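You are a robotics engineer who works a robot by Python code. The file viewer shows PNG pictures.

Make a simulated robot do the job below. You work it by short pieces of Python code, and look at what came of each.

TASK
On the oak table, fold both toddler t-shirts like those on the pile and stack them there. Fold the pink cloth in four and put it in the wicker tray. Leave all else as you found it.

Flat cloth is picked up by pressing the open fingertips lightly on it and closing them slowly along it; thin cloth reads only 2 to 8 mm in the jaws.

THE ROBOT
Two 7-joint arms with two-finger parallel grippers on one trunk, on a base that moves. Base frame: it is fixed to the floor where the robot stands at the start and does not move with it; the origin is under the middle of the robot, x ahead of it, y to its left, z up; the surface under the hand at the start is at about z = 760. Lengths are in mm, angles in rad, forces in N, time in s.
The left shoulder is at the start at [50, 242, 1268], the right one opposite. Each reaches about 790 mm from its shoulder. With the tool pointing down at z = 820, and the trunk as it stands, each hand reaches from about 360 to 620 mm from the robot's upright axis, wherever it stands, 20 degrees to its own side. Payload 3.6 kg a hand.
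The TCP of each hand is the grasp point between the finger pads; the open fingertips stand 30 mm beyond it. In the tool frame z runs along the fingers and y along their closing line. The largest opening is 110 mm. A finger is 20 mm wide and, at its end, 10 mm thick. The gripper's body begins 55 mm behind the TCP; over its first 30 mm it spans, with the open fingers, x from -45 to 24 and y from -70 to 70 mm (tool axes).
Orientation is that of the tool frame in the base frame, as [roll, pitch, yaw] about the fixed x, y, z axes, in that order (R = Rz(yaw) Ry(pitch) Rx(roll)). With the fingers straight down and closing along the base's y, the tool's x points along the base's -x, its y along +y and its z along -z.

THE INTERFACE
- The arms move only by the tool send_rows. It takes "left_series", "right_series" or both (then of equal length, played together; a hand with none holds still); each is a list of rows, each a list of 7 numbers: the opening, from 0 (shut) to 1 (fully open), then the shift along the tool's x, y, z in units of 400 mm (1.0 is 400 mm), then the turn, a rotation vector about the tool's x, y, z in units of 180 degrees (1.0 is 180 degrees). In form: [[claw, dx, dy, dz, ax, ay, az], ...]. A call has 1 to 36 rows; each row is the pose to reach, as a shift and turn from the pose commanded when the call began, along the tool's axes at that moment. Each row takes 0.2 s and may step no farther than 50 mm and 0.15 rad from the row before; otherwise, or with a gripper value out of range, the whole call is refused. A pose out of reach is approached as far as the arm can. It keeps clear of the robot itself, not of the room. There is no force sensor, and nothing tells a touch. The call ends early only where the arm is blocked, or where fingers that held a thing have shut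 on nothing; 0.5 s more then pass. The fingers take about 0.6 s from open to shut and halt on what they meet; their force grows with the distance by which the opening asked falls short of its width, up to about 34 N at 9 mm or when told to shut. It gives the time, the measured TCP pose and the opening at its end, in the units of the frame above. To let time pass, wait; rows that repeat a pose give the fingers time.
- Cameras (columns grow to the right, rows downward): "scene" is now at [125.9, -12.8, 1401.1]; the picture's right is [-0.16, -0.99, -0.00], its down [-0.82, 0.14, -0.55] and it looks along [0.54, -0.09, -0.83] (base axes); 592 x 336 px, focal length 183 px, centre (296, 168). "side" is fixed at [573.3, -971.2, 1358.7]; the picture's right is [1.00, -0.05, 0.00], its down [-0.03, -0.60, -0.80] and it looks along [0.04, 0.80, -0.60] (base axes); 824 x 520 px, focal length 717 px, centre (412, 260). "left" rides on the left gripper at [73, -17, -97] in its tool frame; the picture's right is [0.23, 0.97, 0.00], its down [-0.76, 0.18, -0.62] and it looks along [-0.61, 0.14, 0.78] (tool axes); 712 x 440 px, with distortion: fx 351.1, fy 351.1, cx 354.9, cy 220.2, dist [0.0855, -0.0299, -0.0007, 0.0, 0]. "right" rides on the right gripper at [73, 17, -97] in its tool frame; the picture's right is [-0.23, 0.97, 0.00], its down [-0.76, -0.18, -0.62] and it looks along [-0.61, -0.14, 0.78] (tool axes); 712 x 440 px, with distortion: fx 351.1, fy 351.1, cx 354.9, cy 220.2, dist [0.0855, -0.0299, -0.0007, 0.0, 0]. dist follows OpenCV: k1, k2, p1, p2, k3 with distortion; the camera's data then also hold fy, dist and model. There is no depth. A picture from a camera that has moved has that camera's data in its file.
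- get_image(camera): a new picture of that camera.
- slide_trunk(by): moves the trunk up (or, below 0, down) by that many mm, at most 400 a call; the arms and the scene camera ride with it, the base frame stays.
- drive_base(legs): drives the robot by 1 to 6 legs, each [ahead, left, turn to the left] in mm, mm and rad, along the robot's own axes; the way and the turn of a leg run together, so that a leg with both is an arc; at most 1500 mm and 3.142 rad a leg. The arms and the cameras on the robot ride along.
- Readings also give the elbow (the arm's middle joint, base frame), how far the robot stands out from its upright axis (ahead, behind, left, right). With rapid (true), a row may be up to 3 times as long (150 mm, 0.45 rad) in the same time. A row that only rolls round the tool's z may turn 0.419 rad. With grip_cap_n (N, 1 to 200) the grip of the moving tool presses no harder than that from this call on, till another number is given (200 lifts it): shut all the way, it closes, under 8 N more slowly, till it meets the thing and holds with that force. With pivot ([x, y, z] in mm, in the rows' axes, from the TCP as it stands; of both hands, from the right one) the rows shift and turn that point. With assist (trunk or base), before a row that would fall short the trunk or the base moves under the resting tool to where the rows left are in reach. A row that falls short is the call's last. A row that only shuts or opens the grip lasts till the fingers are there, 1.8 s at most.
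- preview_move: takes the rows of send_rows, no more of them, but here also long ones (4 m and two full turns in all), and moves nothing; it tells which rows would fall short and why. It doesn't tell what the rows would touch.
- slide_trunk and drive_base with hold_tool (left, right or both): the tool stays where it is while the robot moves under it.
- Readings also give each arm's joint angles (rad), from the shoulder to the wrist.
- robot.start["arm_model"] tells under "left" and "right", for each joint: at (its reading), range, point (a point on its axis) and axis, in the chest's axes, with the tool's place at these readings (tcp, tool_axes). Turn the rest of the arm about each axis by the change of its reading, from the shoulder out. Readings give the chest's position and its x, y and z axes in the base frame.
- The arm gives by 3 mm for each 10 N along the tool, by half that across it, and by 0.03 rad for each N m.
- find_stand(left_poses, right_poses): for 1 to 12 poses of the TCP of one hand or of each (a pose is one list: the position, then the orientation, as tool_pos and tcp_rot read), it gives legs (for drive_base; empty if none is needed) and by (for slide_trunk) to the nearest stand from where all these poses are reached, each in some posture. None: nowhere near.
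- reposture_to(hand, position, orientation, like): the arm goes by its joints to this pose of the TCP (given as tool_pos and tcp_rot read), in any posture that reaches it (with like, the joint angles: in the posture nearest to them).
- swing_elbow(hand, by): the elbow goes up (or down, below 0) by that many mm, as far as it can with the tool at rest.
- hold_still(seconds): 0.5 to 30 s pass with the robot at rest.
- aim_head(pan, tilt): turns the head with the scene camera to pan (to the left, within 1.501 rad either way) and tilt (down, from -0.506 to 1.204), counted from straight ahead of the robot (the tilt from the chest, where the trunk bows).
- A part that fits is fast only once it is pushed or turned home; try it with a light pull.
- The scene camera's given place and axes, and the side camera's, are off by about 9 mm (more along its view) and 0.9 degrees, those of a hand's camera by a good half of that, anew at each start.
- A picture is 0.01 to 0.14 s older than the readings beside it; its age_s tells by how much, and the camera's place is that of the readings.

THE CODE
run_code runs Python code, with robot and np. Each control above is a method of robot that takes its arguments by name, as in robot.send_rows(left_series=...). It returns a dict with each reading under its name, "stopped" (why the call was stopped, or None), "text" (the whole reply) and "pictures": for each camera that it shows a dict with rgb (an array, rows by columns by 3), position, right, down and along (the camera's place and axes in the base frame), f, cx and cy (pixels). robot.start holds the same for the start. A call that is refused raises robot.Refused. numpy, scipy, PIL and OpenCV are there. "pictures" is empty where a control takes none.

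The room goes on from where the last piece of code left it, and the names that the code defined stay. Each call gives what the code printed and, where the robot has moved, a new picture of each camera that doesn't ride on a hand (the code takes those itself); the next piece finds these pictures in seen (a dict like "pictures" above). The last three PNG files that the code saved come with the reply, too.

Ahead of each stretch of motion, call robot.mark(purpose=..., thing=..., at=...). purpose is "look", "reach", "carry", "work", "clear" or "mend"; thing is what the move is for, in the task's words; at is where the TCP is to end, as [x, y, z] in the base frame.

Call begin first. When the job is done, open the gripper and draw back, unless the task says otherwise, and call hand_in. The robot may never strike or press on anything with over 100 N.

Request:
begin()

```text
The code runs in /workdir/runs/start0.
clock: 0.0
left_tool_pos: [350.2, -14.4, 999.4]
left_tcp_rot: [3.142, 0.0, -3.138]
left_grip_width: 110.0
left_joint angles: [1.443, 0.199, -1.614, 1.878, 1.95, -1.885, 2.292]
left_elbow: [354.0, 275.1, 1201.1]
right_tool_pos: [355.8, -380.4, 992.6]
right_tcp_rot: [3.138, -0.007, -3.14]
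right_grip_width: 110.0
right_joint angles: [0.227, 0.829, 0.0, 2.11, 2.82, 2.864, 2.288]
right_elbow: [109.2, -471.9, 1063.2]
trunk travel left (down, up): [-383.0, 380.0]
robot x, y, heading: [-1.5, 2.6, 0.002]
stands out: [420.0, 280.0, 330.0, 550.0]
chest position: [30.6, -0.2, 1269.3]
chest axes: [[0.9965, 0.0, -0.084], [0.0, 1.0, 0.0002], [0.084, -0.0002, 0.9965]]
head pan, tilt: [-0.164, 0.986]
at 0 s; pictures: scene, side
```

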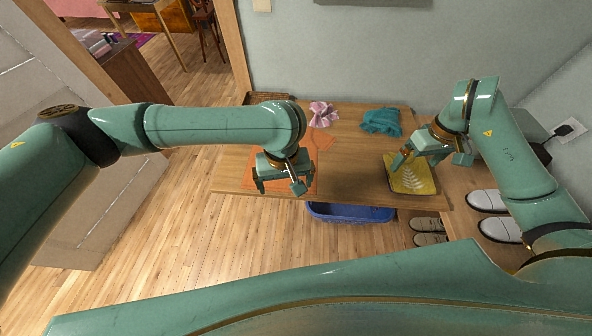

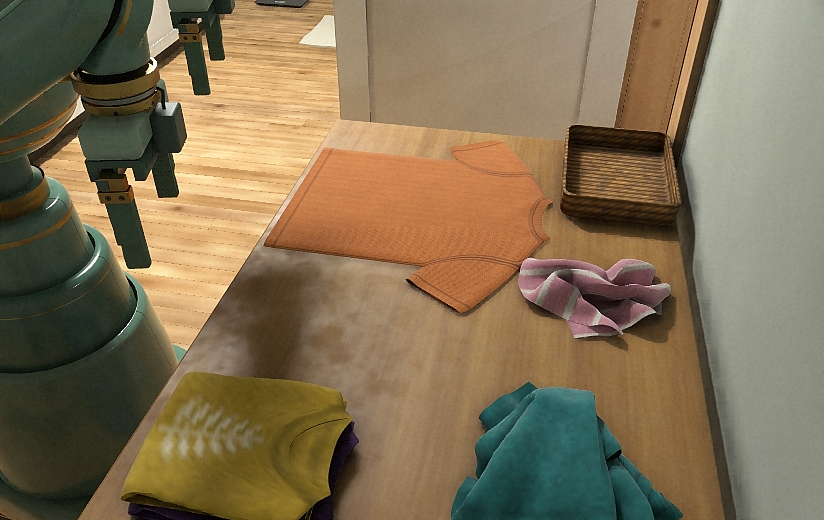

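```python
import numpy as np, cv2, json
from PIL import Image
print(robot.start.keys())
print(robot.start.get('arm_model'))
P={}
for c in ['scene','side','left','right']:
    r=robot.get_image(camera=c)
    P[c]=r['pictures'][c]
    print(c,{k:v for k,v in P[c].items() if k!='rgb'})
def save(name,rgb,s=1,crop=None):
    im=Image.fromarray(np.asarray(rgb).astype(np.uint8))
    if crop: im=im.crop(crop)
    if s!=1: im=im.resize((int(im.width*s),int(im.height*s)),Image.LANCZOS)
    im.save(name)
save('scene.png',P['scene']['rgb'],4,(190,60,490,260))
save('left.png',P['left']['rgb'],1.5)
save('right.png',P['right']['rgb'],1.5)
```

```text
dict_keys(['stopped', 'text', 'clock', 'left_tool_pos', 'left_tcp_rot', 'left_grip_width', 'left_joint angles', 'left_elbow', 'right_tool_pos', 'right_tcp_rot', 'right_grip_width', 'right_joint angles', 'right_elbow', 'trunk travel left (down, up)', 'robot x, y, heading', 'stands out', 'chest position', 'chest axes', 'head pan, tilt', 'pictures', 'arm_model'])
{'left': {'at': [1.44304, 0.19879, -1.6146, 1.87815, 1.94988, -1.88565, 2.29179], 'range': [[-1.15192, 2.96706], [-0.40143, 2.56563], [-2.56563, 2.56563], [0.03491, 2.51327], [-2.86234, 2.86234], [-2.86234, 2.86234], [-3.00197, 3.00197]], 'point': [[19.5, 173.9, 0.2], [19.5, 241.9, 0.2], [110.5, 260.4, -11.5], [328.4, 275.0, -40.6], [346.7, 180.3, -47.2], [324.6, -14.2, -52.6], [329.2, -14.2, -107.4]], 'axis': [[0.0, -1.0, 0.0002], [0.127, 0.0002, 0.9919], [-0.9724, -0.1975, 0.1245], [-0.1354, 0.0427, -0.9899], [0.1129, 0.9932, 0.0274], [-0.692, 0.57, 0.443], [-0.0847, 0.0002, 0.9964]], 'slides': [False, False, False, False, False, False, False], 'tcp': [340.7, -14.3, -241.9], 'tool_axes': [[-0.9964, -0.0027, -0.0847], [-0.0026, 1.0, -0.0005], [0.0847, -0.0002, -0.9964]]}, 'right':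 {'at': [0.22742, 0.82851, -0.00035, 2.11045, 2.82045, 2.86339, 2.28848], 'range': [[-1.15192, 2.96706], [-0.40143, 2.56563], [-2.56563, 2.56563], [0.03491, 2.51327], [-2.86234, 2.86234], [-2.86234, 2.86234], [-3.00197, 3.00197]], 'point': [[19.5, -173.5, 0.3], [19.5, -241.5, 0.3], [33.7, -310.5, -61.4], [95.5, -471.4, -198.6], [183.7, -454.9, -162.7], [332.0, -380.7, -58.5], [336.2, -380.5, -113.3]], 'axis': [[0.0, -1.0, 0.0002], [-0.9742, 0.0, -0.2258], [0.1527, -0.737, -0.6584], [-0.166, -0.6759, 0.7181], [0.7573, 0.379, 0.5318], [0.6879, 0.5721, -0.4467], [0.0767, 0.0035, -0.997]], 'slides': [False, False, False, False, False, False, False], 'tcp': [346.6, -380.0, -247.9], 'tool_axes': [[-0.9971, -0.0014, -0.0767], [-0.0017, 1.0, 0.0034], [0.0767, 0.0035, -0.997]]}}
scene {'position': array([ 125.9,  -12.8, 1401.1]), 'right': array([-1.626e-01, -9.867e-01, -1.000e-04]), 'down': array([-0.823 ,  0.1357, -0.5516]), 'along': array([ 0.5443, -0.0896, -0.8341]), 'f': 183.3, 'cx': 296.0, 'cy': 168.0, 'age_s': 0.031}
side {'position': array([ 573.3, -971.2, 1358.7]), 'right': array([ 0.9989, -0.0473,  0.    ]), 'down': array([-0.0283, -0.5961, -0.8024]), 'along': array([ 0.038 ,  0.8015, -0.5968]), 'f': 717.4, 'cx': 412.0, 'cy': 260.0, 'age_s': 0.035}
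left {'position': array([ 276.8,  -31.8, 1096.8]), 'right': array([-2.307e-01,  9.730e-01, -5.000e-04]), 'down': array([0.7604, 0.1806, 0.6239]), 'along': array([ 0.6071,  0.1436, -0.7815]), 'f': 351.1, 'cx': 354.9, 'cy': 220.2, 'fy': 351.1, 'dist': array([ 0.0855, -0.0299, -0.0007,  0.    ,  0.    ]), 'model': 'radial', 'age_s': 0.04}
right {'position': array([ 283.2, -363.6, 1089.7]), 'right': array([0.225 , 0.9744, 0.0019]), 'down': array([ 0.7663, -0.1781,  0.6173]), 'along': array([ 0.6019, -0.1374, -0.7868]), 'f': 351.1, 'cx': 354.9, 'cy': 220.2, 'fy': 351.1, 'dist': array([ 0.0855, -0.0299, -0.0007,  0.    ,  0.    ]), 'model': 'radial', 'age_s': 0.023}
at 0 s; pictures: scene.png, left.png, right.png
```

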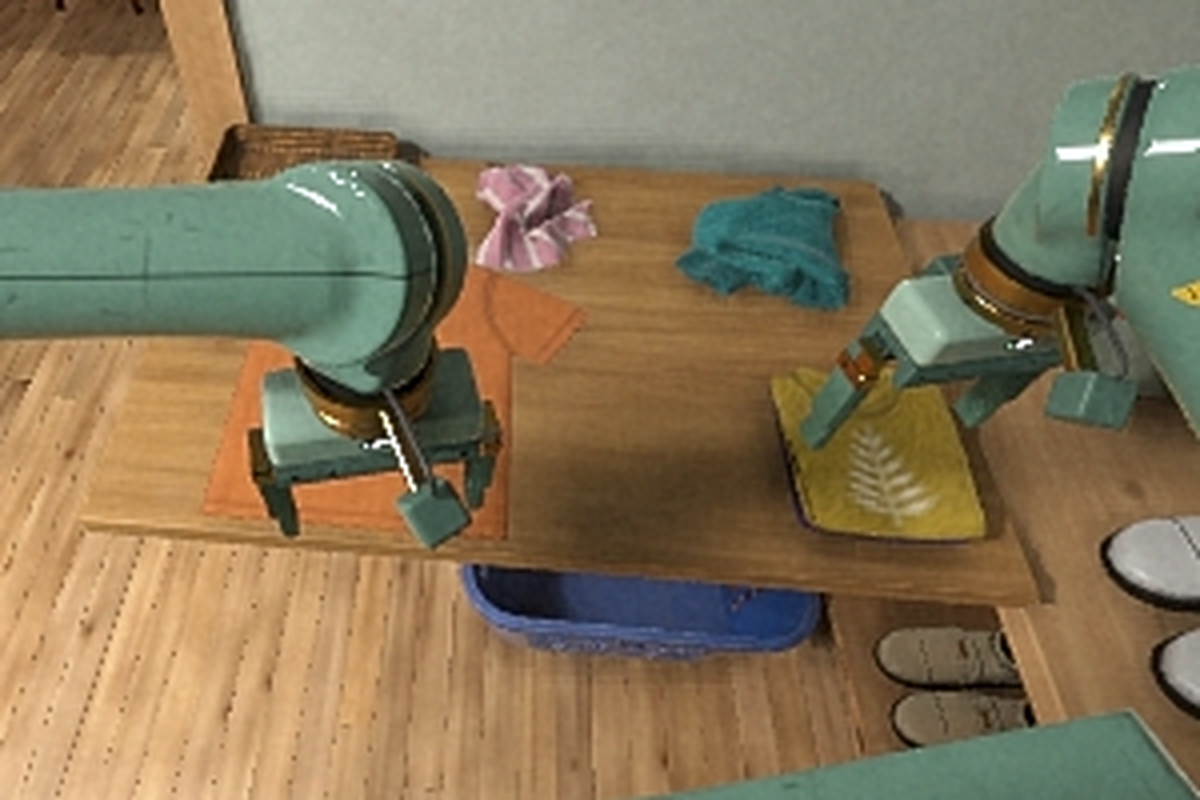

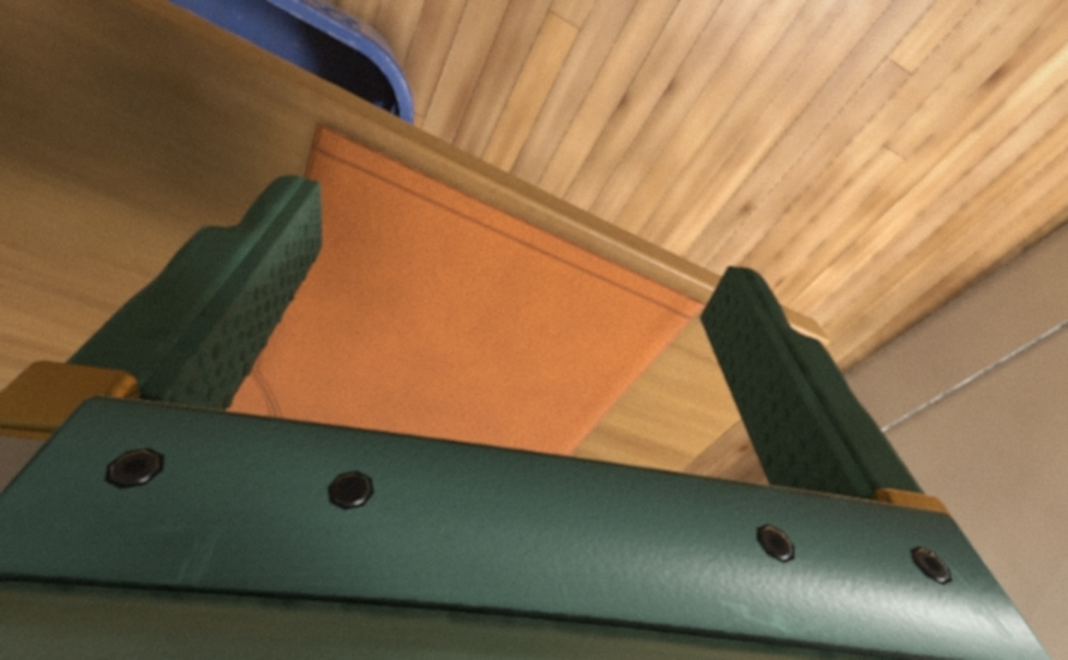

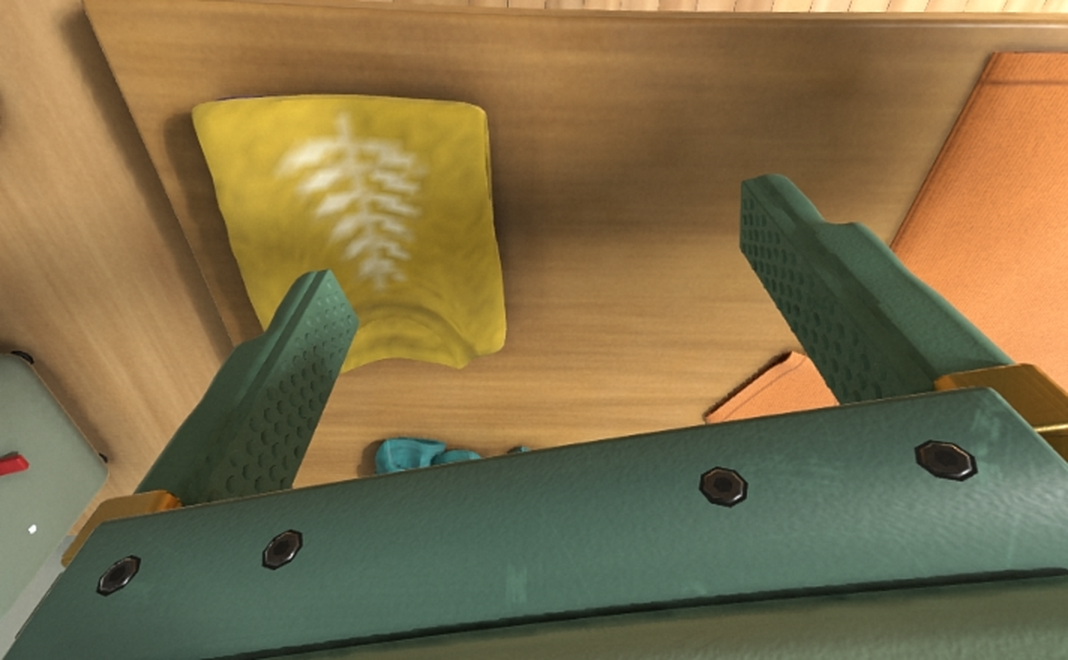

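```python
from scipy.spatial.transform import Rotation as Rot
def proj(p,X):
    X=np.asarray(X,float); d=X-p['position']
    x=d@p['right']; y=d@p['down']; z=d@p['along']
    z=np.where(z<1e-3,np.nan,z)
    a=x/z;b=y/z
    if 'dist' in p and p.get('dist') is not None:
        k1,k2,p1,p2,k3=p['dist']; r2=a*a+b*b
        r2=np.where(r2>2.2,np.nan,r2)
        s=1+k1*r2+k2*r2*r2+k3*r2**3
        a,b=a*s+2*p1*a*b+p2*(r2+2*a*a), b*s+p1*(r2+2*b*b)+2*p2*a*b
    return np.stack([p['cx']+p['f']*a,p['cy']+p.get('fy',p['f'])*b],-1)
def ray(p,u,v):
    if 'dist' in p and p.get('dist') is not None:
        K=np.array([[p['f'],0,p['cx']],[0,p.get('fy',p['f']),p['cy']],[0,0,1]])
        a,b=cv2.undistortPoints(np.array([[[u,v]]],float),K,np.array(p['dist'],float))[0,0]
    else: a=(u-p['cx'])/p['f']; b=(v-p['cy'])/p['f']
    d=p['along']+a*p['right']+b*p['down']
    return d/np.linalg.norm(d)
def hit(p,u,v,z=760):
    d=ray(p,u,v); return p['position']+d*(z-p['position'][2])/d[2]
def tri(*obs):
    A=np.zeros((3,3));b=np.zeros(3)
    for p,u,v in obs:
        d=ray(p,u,v);M=np.eye(3)-np.outer(d,d);A+=M;b+=M@p['position']
    X=np.linalg.solve(A,b)
    return X,[float(np.linalg.norm(np.cross(X-p['position'],ray(p,u,v)))) for p,u,v in obs]
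def ortho(p,z=760,xr=(220,980),yr=(-700,500),s=1.0,grid=50,name=None):
    xs=np.arange(xr[1],xr[0],-1/s); ys=np.arange(yr[1],yr[0],-1/s)
    Y,X=np.meshgrid(ys,xs)
    uv=proj(p,np.stack([X,Y,np.full_like(X,z)],-1))
    uv=np.nan_to_num(uv,nan=-100).astype(np.float32)
    im=cv2.remap(np.ascontiguousarray(p['rgb']).astype(np.uint8),uv[...,0],uv[...,1],cv2.INTER_CUBIC)
    if grid:
        ov=im.copy()
        for x in range(int(np.ceil(xr[0]/grid))*grid,xr[1]+1,grid):
            r=int(round((xr[1]-x)*s)); cv2.line(ov,(0,r),(im.shape[1],r),(255,255,255),1)
        for y in range(int(np.ceil(yr[0]/grid))*grid,yr[1]+1,grid):
            c=int(round((yr[1]-y)*s)); cv2.line(ov,(c,0),(c,im.shape[0]),(255,255,255),1)
        im=cv2.addWeighted(ov,0.25,im,0.75,0)
        for x in range(int(np.ceil(xr[0]/grid))*grid,xr[1]+1,grid):
            r=int(round((xr[1]-x)*s)); cv2.putText(im,str(x),(2,r+4),0,0.4,(255,255,0),1,cv2.LINE_AA)
        for y in range(int(np.ceil(yr[0]/grid))*grid,yr[1]+1,grid):
            c=int(round((yr[1]-y)*s)); cv2.putText(im,str(y),(c-14,12),0,0.4,(255,255,0),1,cv2.LINE_AA)
    if name: Image.fromarray(im).save(name)
    return im
ortho(P['side'],name='o_side.png');ortho(P['scene'],name='o_scene.png');ortho(P['right'],name='o_right.png');
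```

```text
at 0 s; pictures: o_side.png, o_scene.png, o_right.png
```

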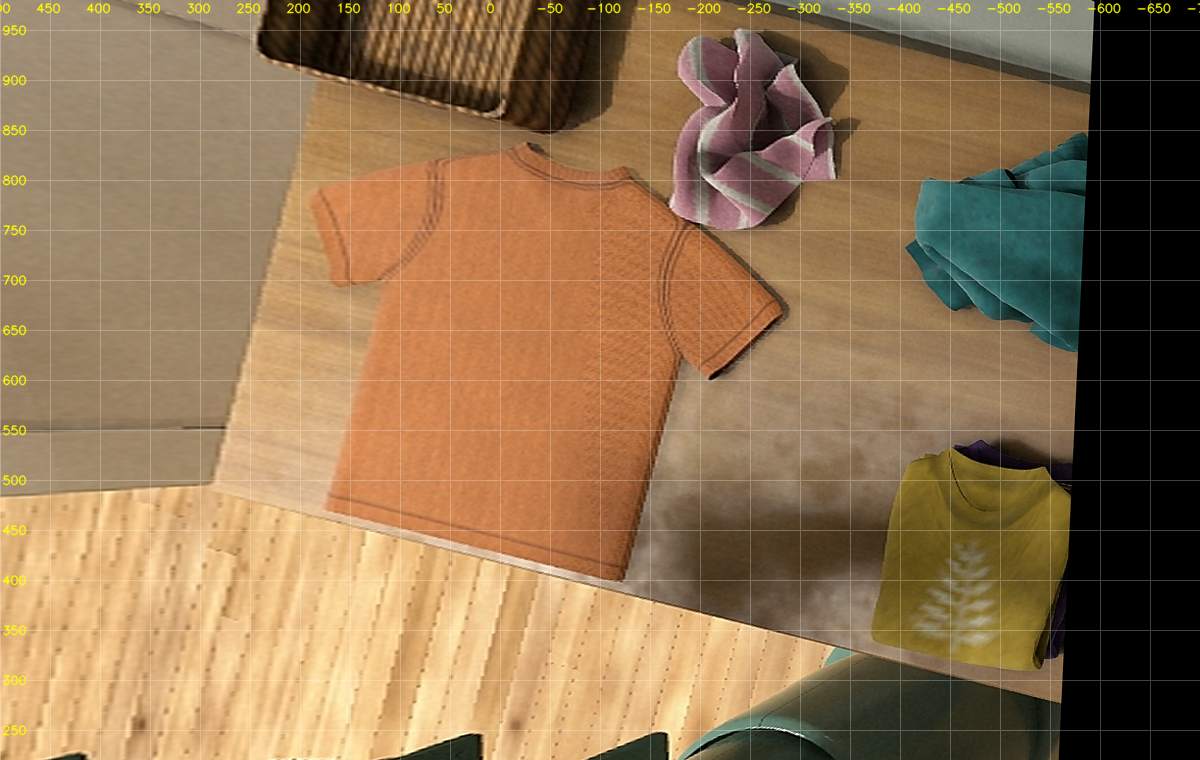

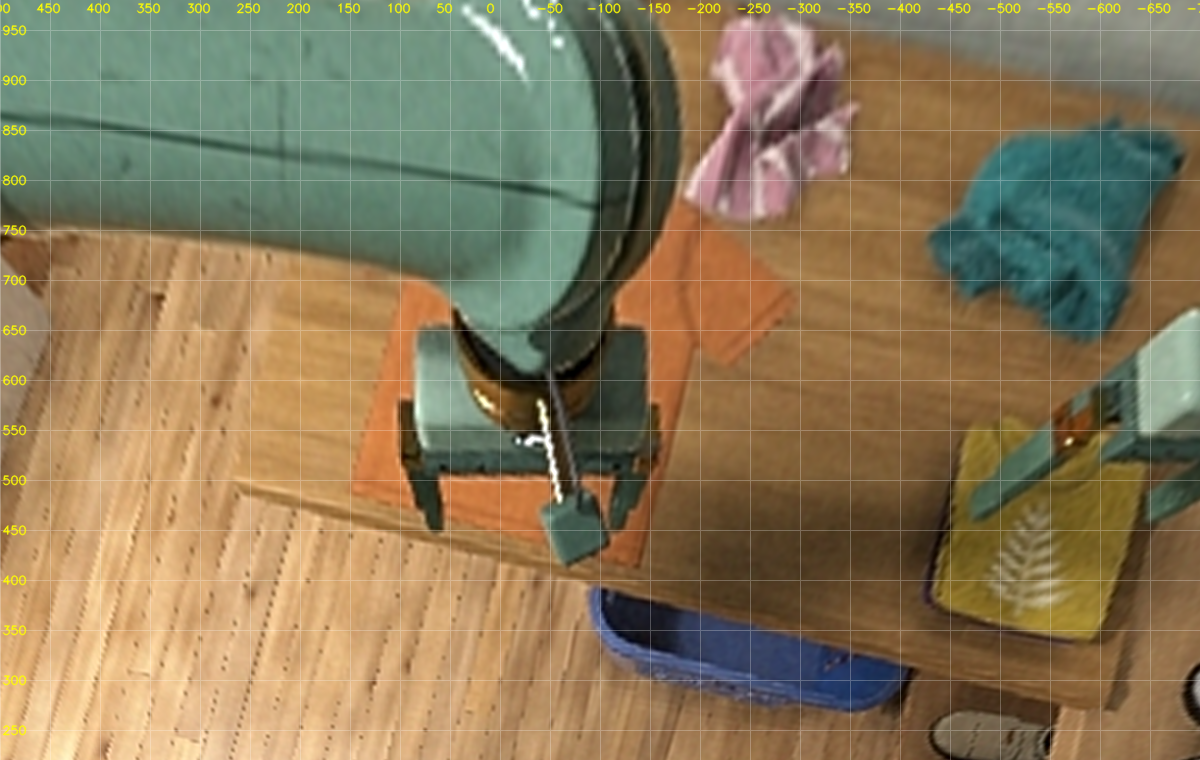

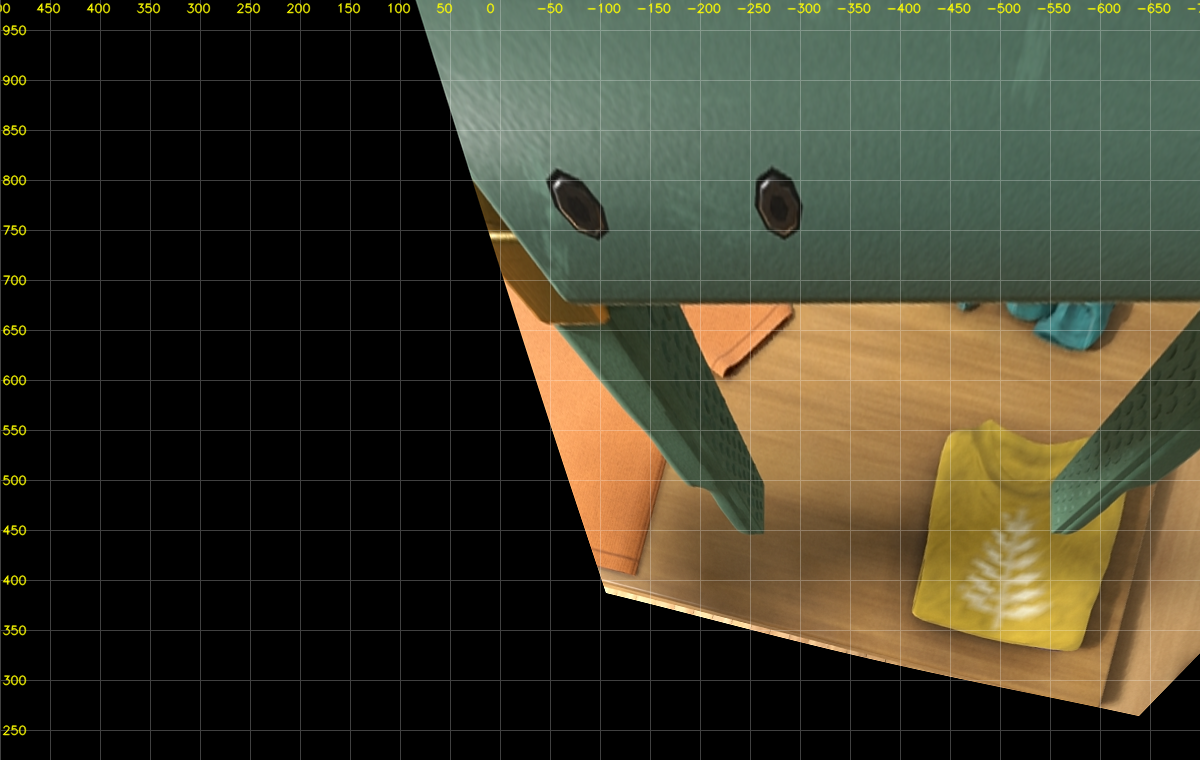

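```python
import time
save('a.png',P['side']['rgb'],4,(100,350,380,520))
save('b.png',P['side']['rgb'],4,(430,230,710,520))
save('c.png',P['side']['rgb'],3.5,(380,110,700,330))
```

```text
at 0 s; pictures: a.png, b.png, c.png
```

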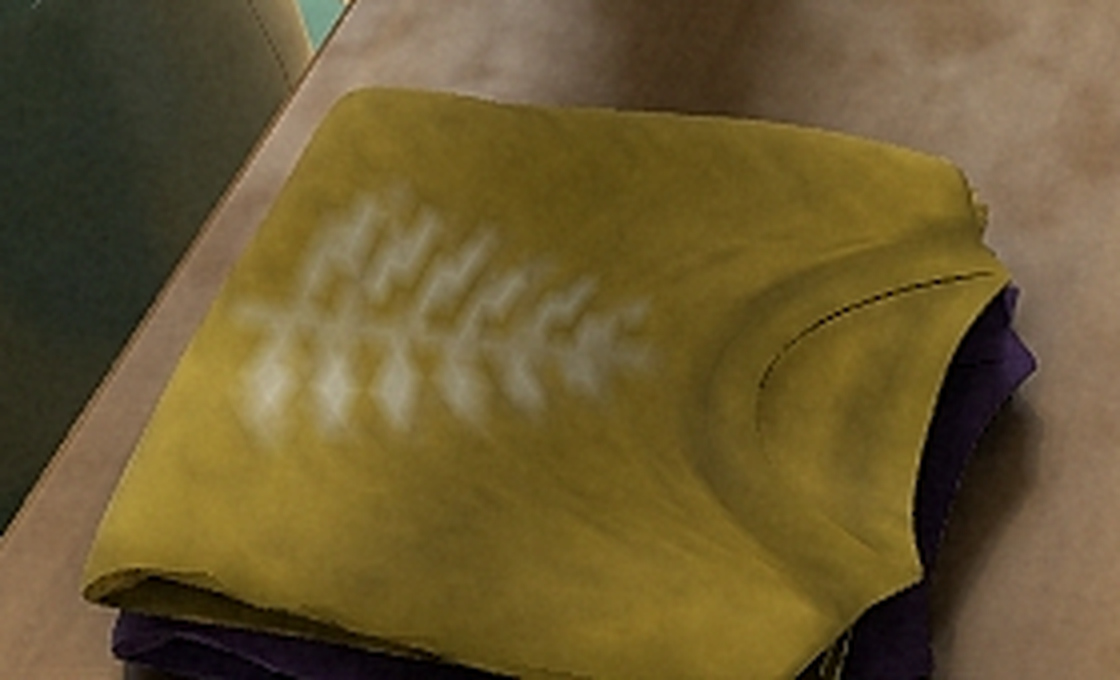

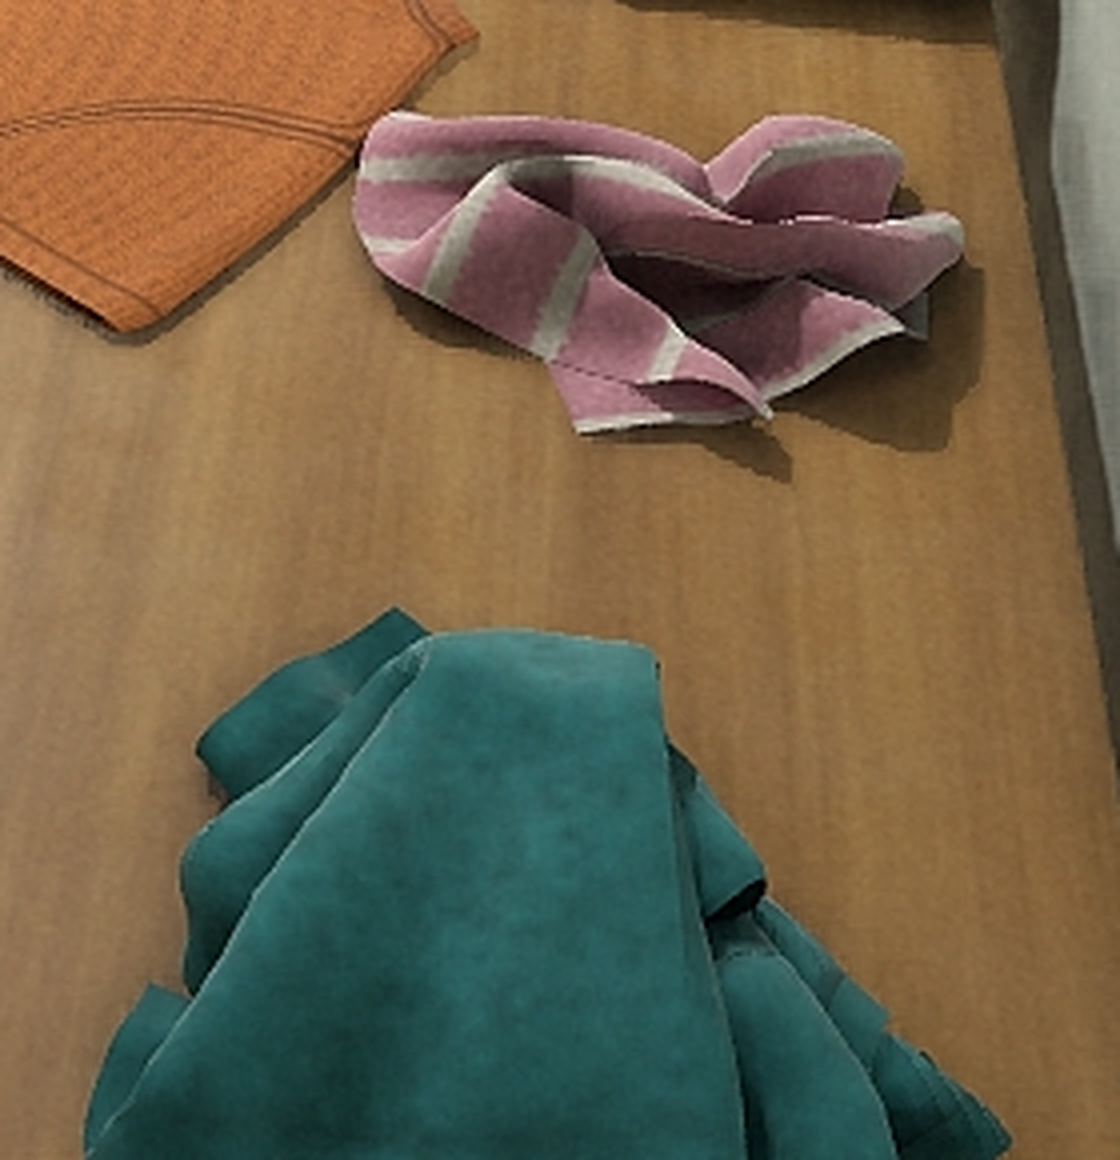

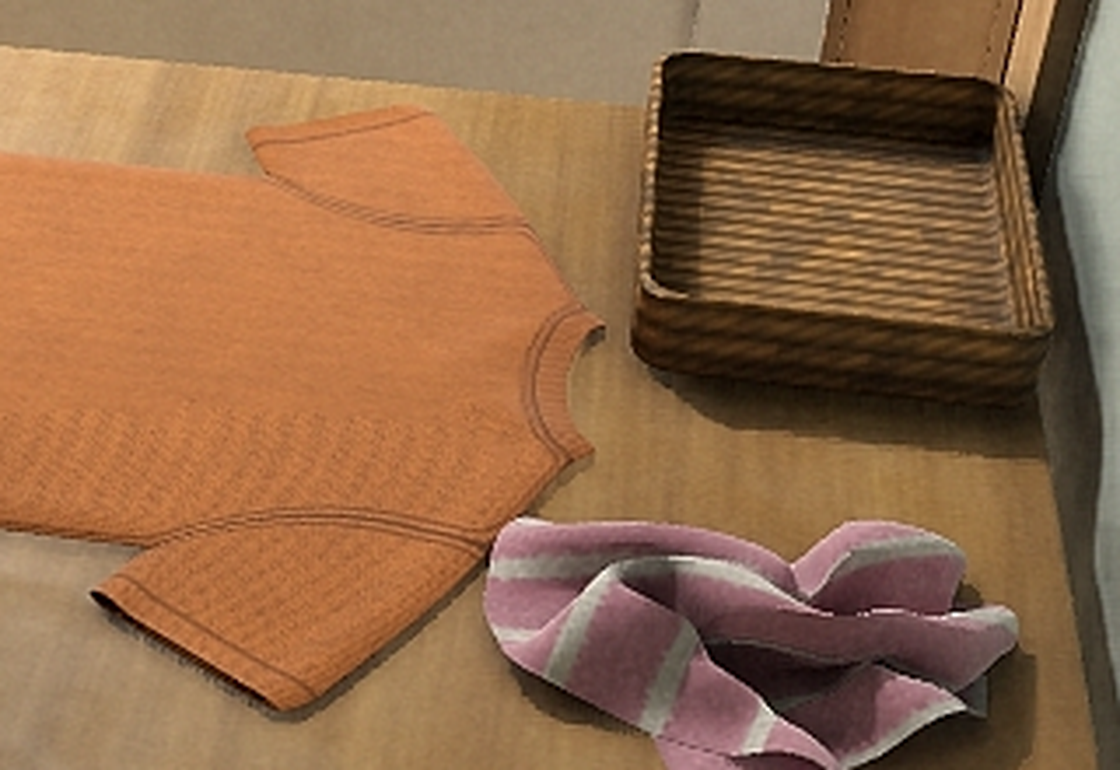

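```python
P0=dict(P)
# correspondences (pixel coords)
obs={
 'hemR':[('side',264.5,245.5),('left',319/1.5,125/1.5),('right',993/1.5,52/1.5),('scene',190+504/4,60+538/4)],
 'hemL':[('side',324,148),('left',703/1.5,305/1.5),('scene',190+203/4,60+512/4)],
 'slvRlow':[('side',406,279.5),('right',791/1.5,351/1.5),('scene',190+541/4,60+364/4)],
 'slvRtop':[('side',462,313),('right',704/1.5,416/1.5),('scene',190+585/4,60+314/4)],
 'tabFL':[('side',340,120),('scene',190+80/4,60+523/4)],
 'pileFL':[('side',187,373),('right',484/1.5,106/1.5),('scene',190+808/4,60+526/4)],
 'pileFR':[('side',121.5,497),('right',194/1.5,108/1.5),('scene',190+984/4,60+535/4)],
 'pileNeckL':[('side',352,420),('right',464/1.5,368/1.5),('scene',190+808/4,60+368/4)],
 'pileBL':[('side',340,392),('right',504/1.5,346/1.5),('scene',190+772/4,60+378/4)],
}
for k,o in obs.items():
    X,e=tri(*[(P[c],u,v) for c,u,v in o])
    print(k,X.round(0),np.round(e,1),[ (c,hit(P[c],u,v,762)[:2].round(0).tolist()) for c,u,v in o])
ortho(P['left'],name='o_left.png');
save('a.png',P['side']['rgb'],4,(60,0,300,300))
```

```text
hemR [ 406. -135.  767.] [2.8 4.1 4.6 2.4] [('side', [402.0, -125.0]), ('left', [411.0, -134.0]), ('right', [405.0, -136.0]), ('scene', [411.0, -137.0])]
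hemL [475. 144. 776.] [1.3 2.3 2.8] [('side', [472.0, 168.0]), ('left', [482.0, 153.0]), ('scene', [486.0, 146.0])]
slvRlow [ 602. -223.  768.] [1.5 4.6 4.2] [('side', [601.0, -213.0]), ('right', [602.0, -224.0]), ('scene', [611.0, -225.0])]
slvRtop [ 668. -292.  765.] [1.9 5.1 3.7] [('side', [669.0, -285.0]), ('right', [664.0, -293.0]), ('scene', [676.0, -294.0])]
tabFL [494. 264. 767.] [3.8 3.8] [('side', [496.0, 279.0]), ('scene', [493.0, 263.0])]
pileFL [ 358. -407.  796.] [3.1 1.8 4.3] [('side', [342.0, -375.0]), ('right', [365.0, -411.0]), ('scene', [376.0, -429.0])]
pileFR [ 327. -560.  792.] [1.7 3.7 3.4] [('side', [313.0, -539.0]), ('right', [331.0, -574.0]), ('scene', [339.0, -591.0])]
pileNeckL [ 534. -481.  795.] [2.  7.2 6.9] [('side', [533.0, -454.0]), ('right', [560.0, -486.0]), ('scene', [558.0, -515.0])]
pileBL [ 523. -442.  795.] [1.6 4.8 5.4] [('side', [519.0, -413.0]), ('right', [544.0, -447.0]), ('scene', [551.0, -470.0])]
at 0 s; pictures: o_left.png, a.png
```

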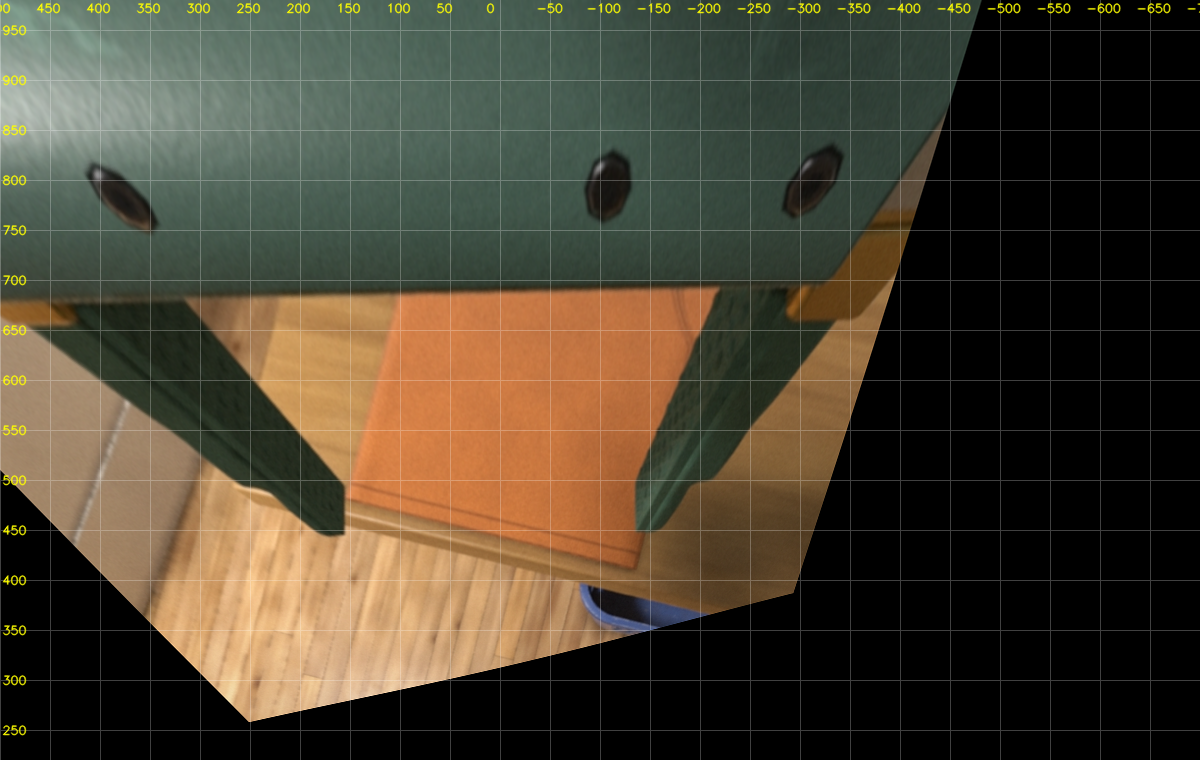

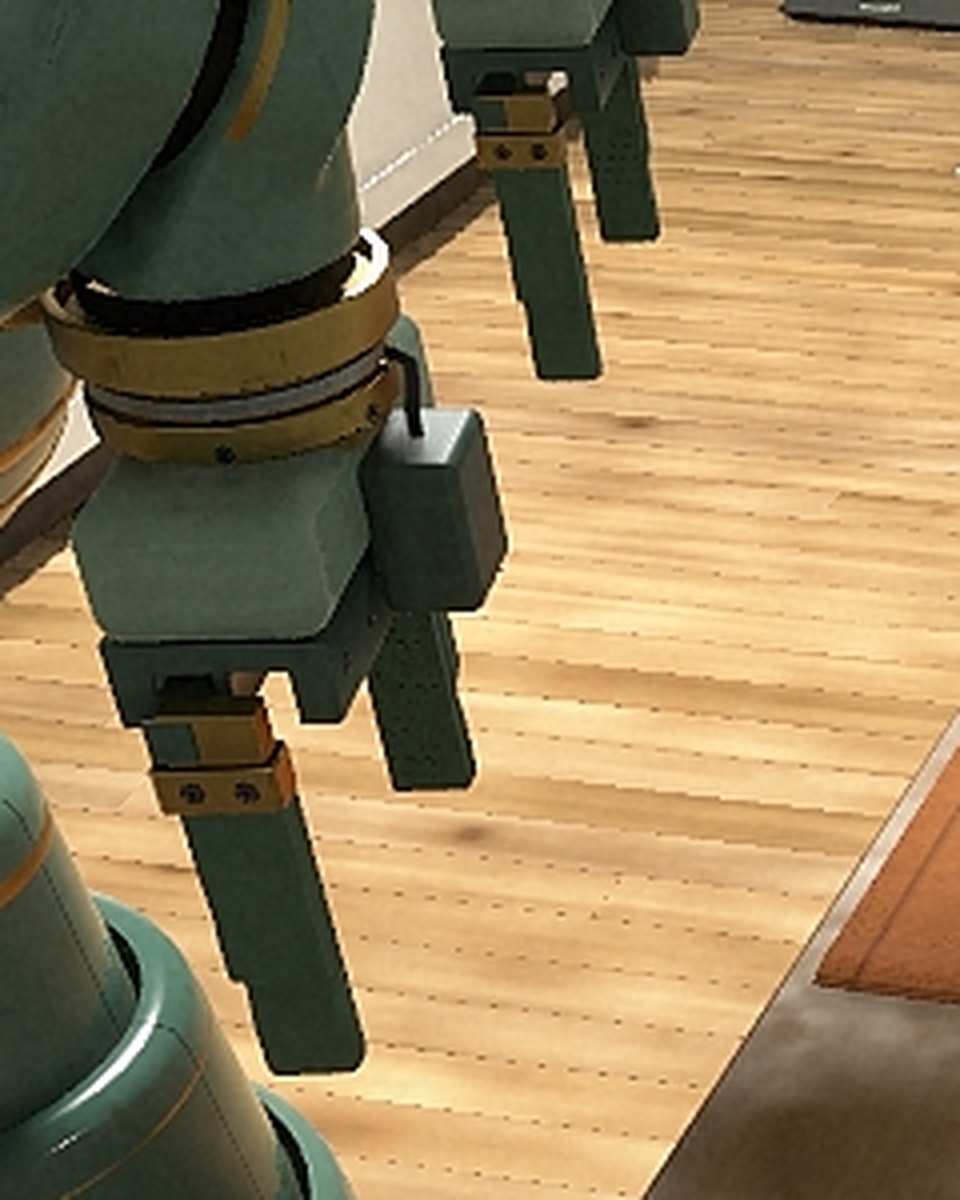

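```python
from scipy.optimize import least_squares
CAL={c:np.zeros(6) for c in ['side','scene','left','right']}
def corr(p,c,par=None):
    par=CAL[c] if par is None else par
    q=dict(p); R=np.stack([p['right'],p['down'],p['along']],1)
    U,_,Vt=np.linalg.svd(R);R=U@Vt
    R2=R@Rot.from_rotvec(par[3:]).as_matrix()
    q['position']=p['position']+R@par[:3]; q['right'],q['down'],q['along']=R2.T
    return q
def RPY(r): return Rot.from_euler('xyz',r).as_matrix()
def toolpt(st,h,loc): return np.array(st[h+'_tool_pos'])+RPY(st[h+'_tcp_rot'])@np.array(loc,float)
S0=robot.start
OBS=[];PTS={}   # PTS: name -> (guess, kind, extra)
for k,o in obs.items():
    X,_=tri(*[(P0[c],u,v) for c,u,v in o])
    PTS[k]=(X,'free' if k.startswith('pile') else 'table',0 if k.startswith('tab') else 3)
    for c,u,v in o: OBS.append((P0[c],c,k,u,v,1.5 if c!='scene' else 1.0))
for k,h,loc,u,v in [('f1','right',(0,-65,30),138.5,268.2),('f2','right',(0,55,30),168,197.3),('f3','left',(0,-65,30),202.2,94.5),('f4','left',(0,55,30),217.7,60)]:
    PTS[k]=(toolpt(S0,h,loc),'known',3); OBS.append((P0['side'],'side',k,u,v,0.7))
ZT=760.; ZT_PRIOR=(760,6)
def bundle():
    global ZT
    names=list(PTS); cams=list(CAL)
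    x0=np.concatenate([CAL[c] for c in cams]+[[ZT]]+[PTS[n][0] for n in names])
    def res(x):
        r=[];pars={c:x[6*i:6*i+6] for i,c in enumerate(cams)};zt=x[24];X={n:x[25+3*i:28+3*i] for i,n in enumerate(names)}
        for c in cams:
            s=1 if c in('side','scene') else 0.55
            r+=list(pars[c][:3]/(np.array([5,5,8])*s))+list(pars[c][3:]/(0.010*s))
        r.append((zt-ZT_PRIOR[0])/ZT_PRIOR[1])
        for n in names:
            g,kind,e=PTS[n]
            if kind=='table': r.append((X[n][2]-zt-e)/1.5)
            if kind=='known': r+=list((X[n]-g)/e)
        for p,c,n,u,v,s in OBS:
            r+=list((proj(corr(p,c,pars[c]),X[n])-[u,v])/s)
        return np.array(r)
    sol=least_squares(res,x0,x_scale=np.r_[np.tile([1,1,1,.002,.002,.002],4),np.ones(len(x0)-24)],loss='soft_l1',f_scale=2)
    for i,c in enumerate(cams): CAL[c]=sol.x[6*i:6*i+6]; print(c,CAL[c][:3].round(1),np.degrees(CAL[c][3:]).round(2))
    ZT=sol.x[24]; print('zt',ZT,'cost',sol.cost)
    return {n:sol.x[25+3*i:28+3*i] for i,n in enumerate(names)}
XX=bundle()
for k,v in XX.items(): print(k,v.round(1))
s=corr(P0['side'],'side')
for k,(u,v) in dict(tf1=(340,120),tf2=(80,519),tb1=(676,228),tb2=(728,519),tl=(560,141)).items(): print(k,hit(s,u,v,ZT).round(1))
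```

```text
side [ 2.9 -0.2  1.5] [-0.29  0.2   0.13]
scene [-0.2  0.3 -0.3] [-0.12 -0.33  0.28]
left [ 0.4 -0.9  0.1] [0.05 0.   0.11]
right [-0.1  2.  -1.4] [-0.2   0.01  0.27]
zt 758.4088555860087 cost 9.825120943992754
hemR [ 409.3 -133.   761.5]
hemL [481.2 152.9 761.8]
slvRlow [ 607.7 -221.8  761.7]
slvRtop [ 673.9 -291.8  761. ]
tabFL [502.6 272.3 758. ]
pileFL [ 360.3 -406.8  789.4]
pileFR [ 329.1 -559.7  786.3]
pileNeckL [ 540.7 -479.5  787.7]
pileBL [ 527.3 -441.8  788.5]
f1 [ 356.2 -444.7  962.9]
f2 [ 356.4 -324.7  963.3]
f3 [348.6 -80.2 968.7]
f4 [349.   40.  968.4]
tf1 [505.  270.7 758.4]
tf2 [ 285.1 -561.9  758.4]
tb1 [1011.5 -114.7  758.4]
tb2 [ 893.2 -593.2  758.4]
tl [899.6 166.2 758.4]
at 0 s; pictures: none, as the robot has not moved
```

```python
TH=np.radians(-14.7)
RT=Rot.from_euler('z',TH).as_matrix()   # table -> base
def B(p): return RT@np.asarray(p,float)
def T(p): return RT.T@np.asarray(p,float)
def pic(c,raw=False):
    p=robot.get_image(camera=c)['pictures'][c]
    q=corr(p,c); q['raw']=p; q['cam']=c
    return q
def top(p,z=None,ur=(380,1040),vr=(-560,420),s=1.2,grid=50,name=None,marks=()):
    z=ZT+2 if z is None else z
    us=ur[1]-np.arange(int((ur[1]-ur[0])*s))/s; vs=vr[1]-np.arange(int((vr[1]-vr[0])*s))/s
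    V,U=np.meshgrid(vs,us)
    uv=proj(p,np.stack([U,V,np.full_like(U,z)],-1)@RT.T)-0.5
    uv=np.nan_to_num(uv,nan=-100).astype(np.float32)
    im=cv2.remap(np.ascontiguousarray(p['rgb']).astype(np.uint8),uv[...,0],uv[...,1],cv2.INTER_CUBIC)
    if grid:
        ov=im.copy()
        gu=range(int(np.ceil(ur[0]/grid))*grid,ur[1]+1,grid); gv=range(int(np.ceil(vr[0]/grid))*grid,vr[1]+1,grid)
        for x in gu: r=int(round((ur[1]-x)*s)); cv2.line(ov,(0,r),(im.shape[1],r),(255,255,255),1)
        for y in gv: c=int(round((vr[1]-y)*s)); cv2.line(ov,(c,0),(c,im.shape[0]),(255,255,255),1)
        im=cv2.addWeighted(ov,0.22,im,0.78,0)
        for x in gu: r=int(round((ur[1]-x)*s)); cv2.putText(im,str(x),(2,r+4),0,0.42,(255,255,0),1,cv2.LINE_AA)
        for y in gv: c=int(round((vr[1]-y)*s)); cv2.putText(im,str(y),(c-14,12),0,0.42,(255,255,0),1,cv2.LINE_AA)
    for m in marks: cv2.drawMarker(im,(int(round((vr[1]-m[1])*s)),int(round((ur[1]-m[0])*s))),(255,0,0),cv2.MARKER_CROSS,10,1)
    if name: Image.fromarray(im).save(name)
    return im
def hitT(p,u,v,z=None): return T(hit(p,u,v,ZT+2 if z is None else z))
def triT(*o):
    X,e=tri(*o); return T(X).round(1),np.round(e,1)
for k,v in XX.items(): print(k,T(v).round(0))
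top(corr(P0['side'],'side'),name='a.png')
top(corr(P0['side'],'side'),ur=(400,860),vr=(-150,400),s=2,name='b.png')
DOWN=np.array([[-1,0,0],[0,1,0],[0,0,-1.]])
def ori(yaw=0,fwd=0,left=0):
    """tool orientation in table axes: yaw about vertical (deg), then the fingers lean to +u by fwd and to +v by left"""
    lean=np.radians([left,-fwd,0])
    return Rot.from_rotvec(lean).as_matrix()@Rot.from_euler('z',yaw,degrees=True).as_matrix()@DOWN
def pose6(p,R): return list(map(float,B(p)))+list(map(float,Rot.from_matrix(RT@R).as_euler('xyz')))
print(ori(0,30)[:,2],ori(0,0,30)[:,2])
for p,R in [((740,360,790),ori(0,0)),((740,360,790),ori(0,25)),((930,270,820),ori(0,30)),((930,270,820),ori(0,0)),((440,120,790),ori(0,0))]:
    print(p,robot.find_stand(left_poses=[pose6(p,R)]))
```

```text
hemR [430. -25. 761.]
hemL [427. 270. 762.]
slvRlow [644. -60. 762.]
slvRtop [ 726. -111.  761.]
tabFL [417. 391. 758.]
pileFL [ 452. -302.  789.]
pileFR [ 460. -458.  786.]
pileNeckL [ 645. -327.  788.]
pileBL [ 622. -294.  788.]
f1 [ 457. -340.  963.]
f2 [ 427. -224.  963.]
f3 [358.  11. 969.]
f4 [327. 127. 968.]
[ 0.5        0.        -0.8660254] [ 0.         0.5       -0.8660254]
(740, 360, 790) {'stopped': None, 'text': 'legs: [[225.0, 0.0, 0.0]]\nby: -200.0', 'legs': [[225.0, 0.0, 0.0]], 'by': -200.0, 'pictures': {}}
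(740, 360, 790) {'stopped': None, 'text': 'legs: [[150.0, 0.0, 0.0]]\nby: -200.0', 'legs': [[150.0, 0.0, 0.0]], 'by': -200.0, 'pictures': {}}
(930, 270, 820) {'stopped': None, 'text': 'legs: [[225.0, -75.0, 0.0], [0.0, 0.0, -0.262]]\nby: -200.0', 'legs': [[225.0, -75.0, 0.0], [0.0, 0.0, -0.262]], 'by': -200.0, 'pictures': {}}
(930, 270, 820) {'stopped': None, 'text': 'legs: [[300.0, 75.0, 0.0], [0.0, 0.0, -0.524]]\nby: -200.0', 'legs': [[300.0, 75.0, 0.0], [0.0, 0.0, -0.524]], 'by': -200.0, 'pictures': {}}
(440, 120, 790) {'stopped': None, 'text': 'legs: []\nby: -100.0', 'legs': [], 'by': -100.0, 'pictures': {}}
at 0 s; pictures: scene, side, a.png, b.png
```

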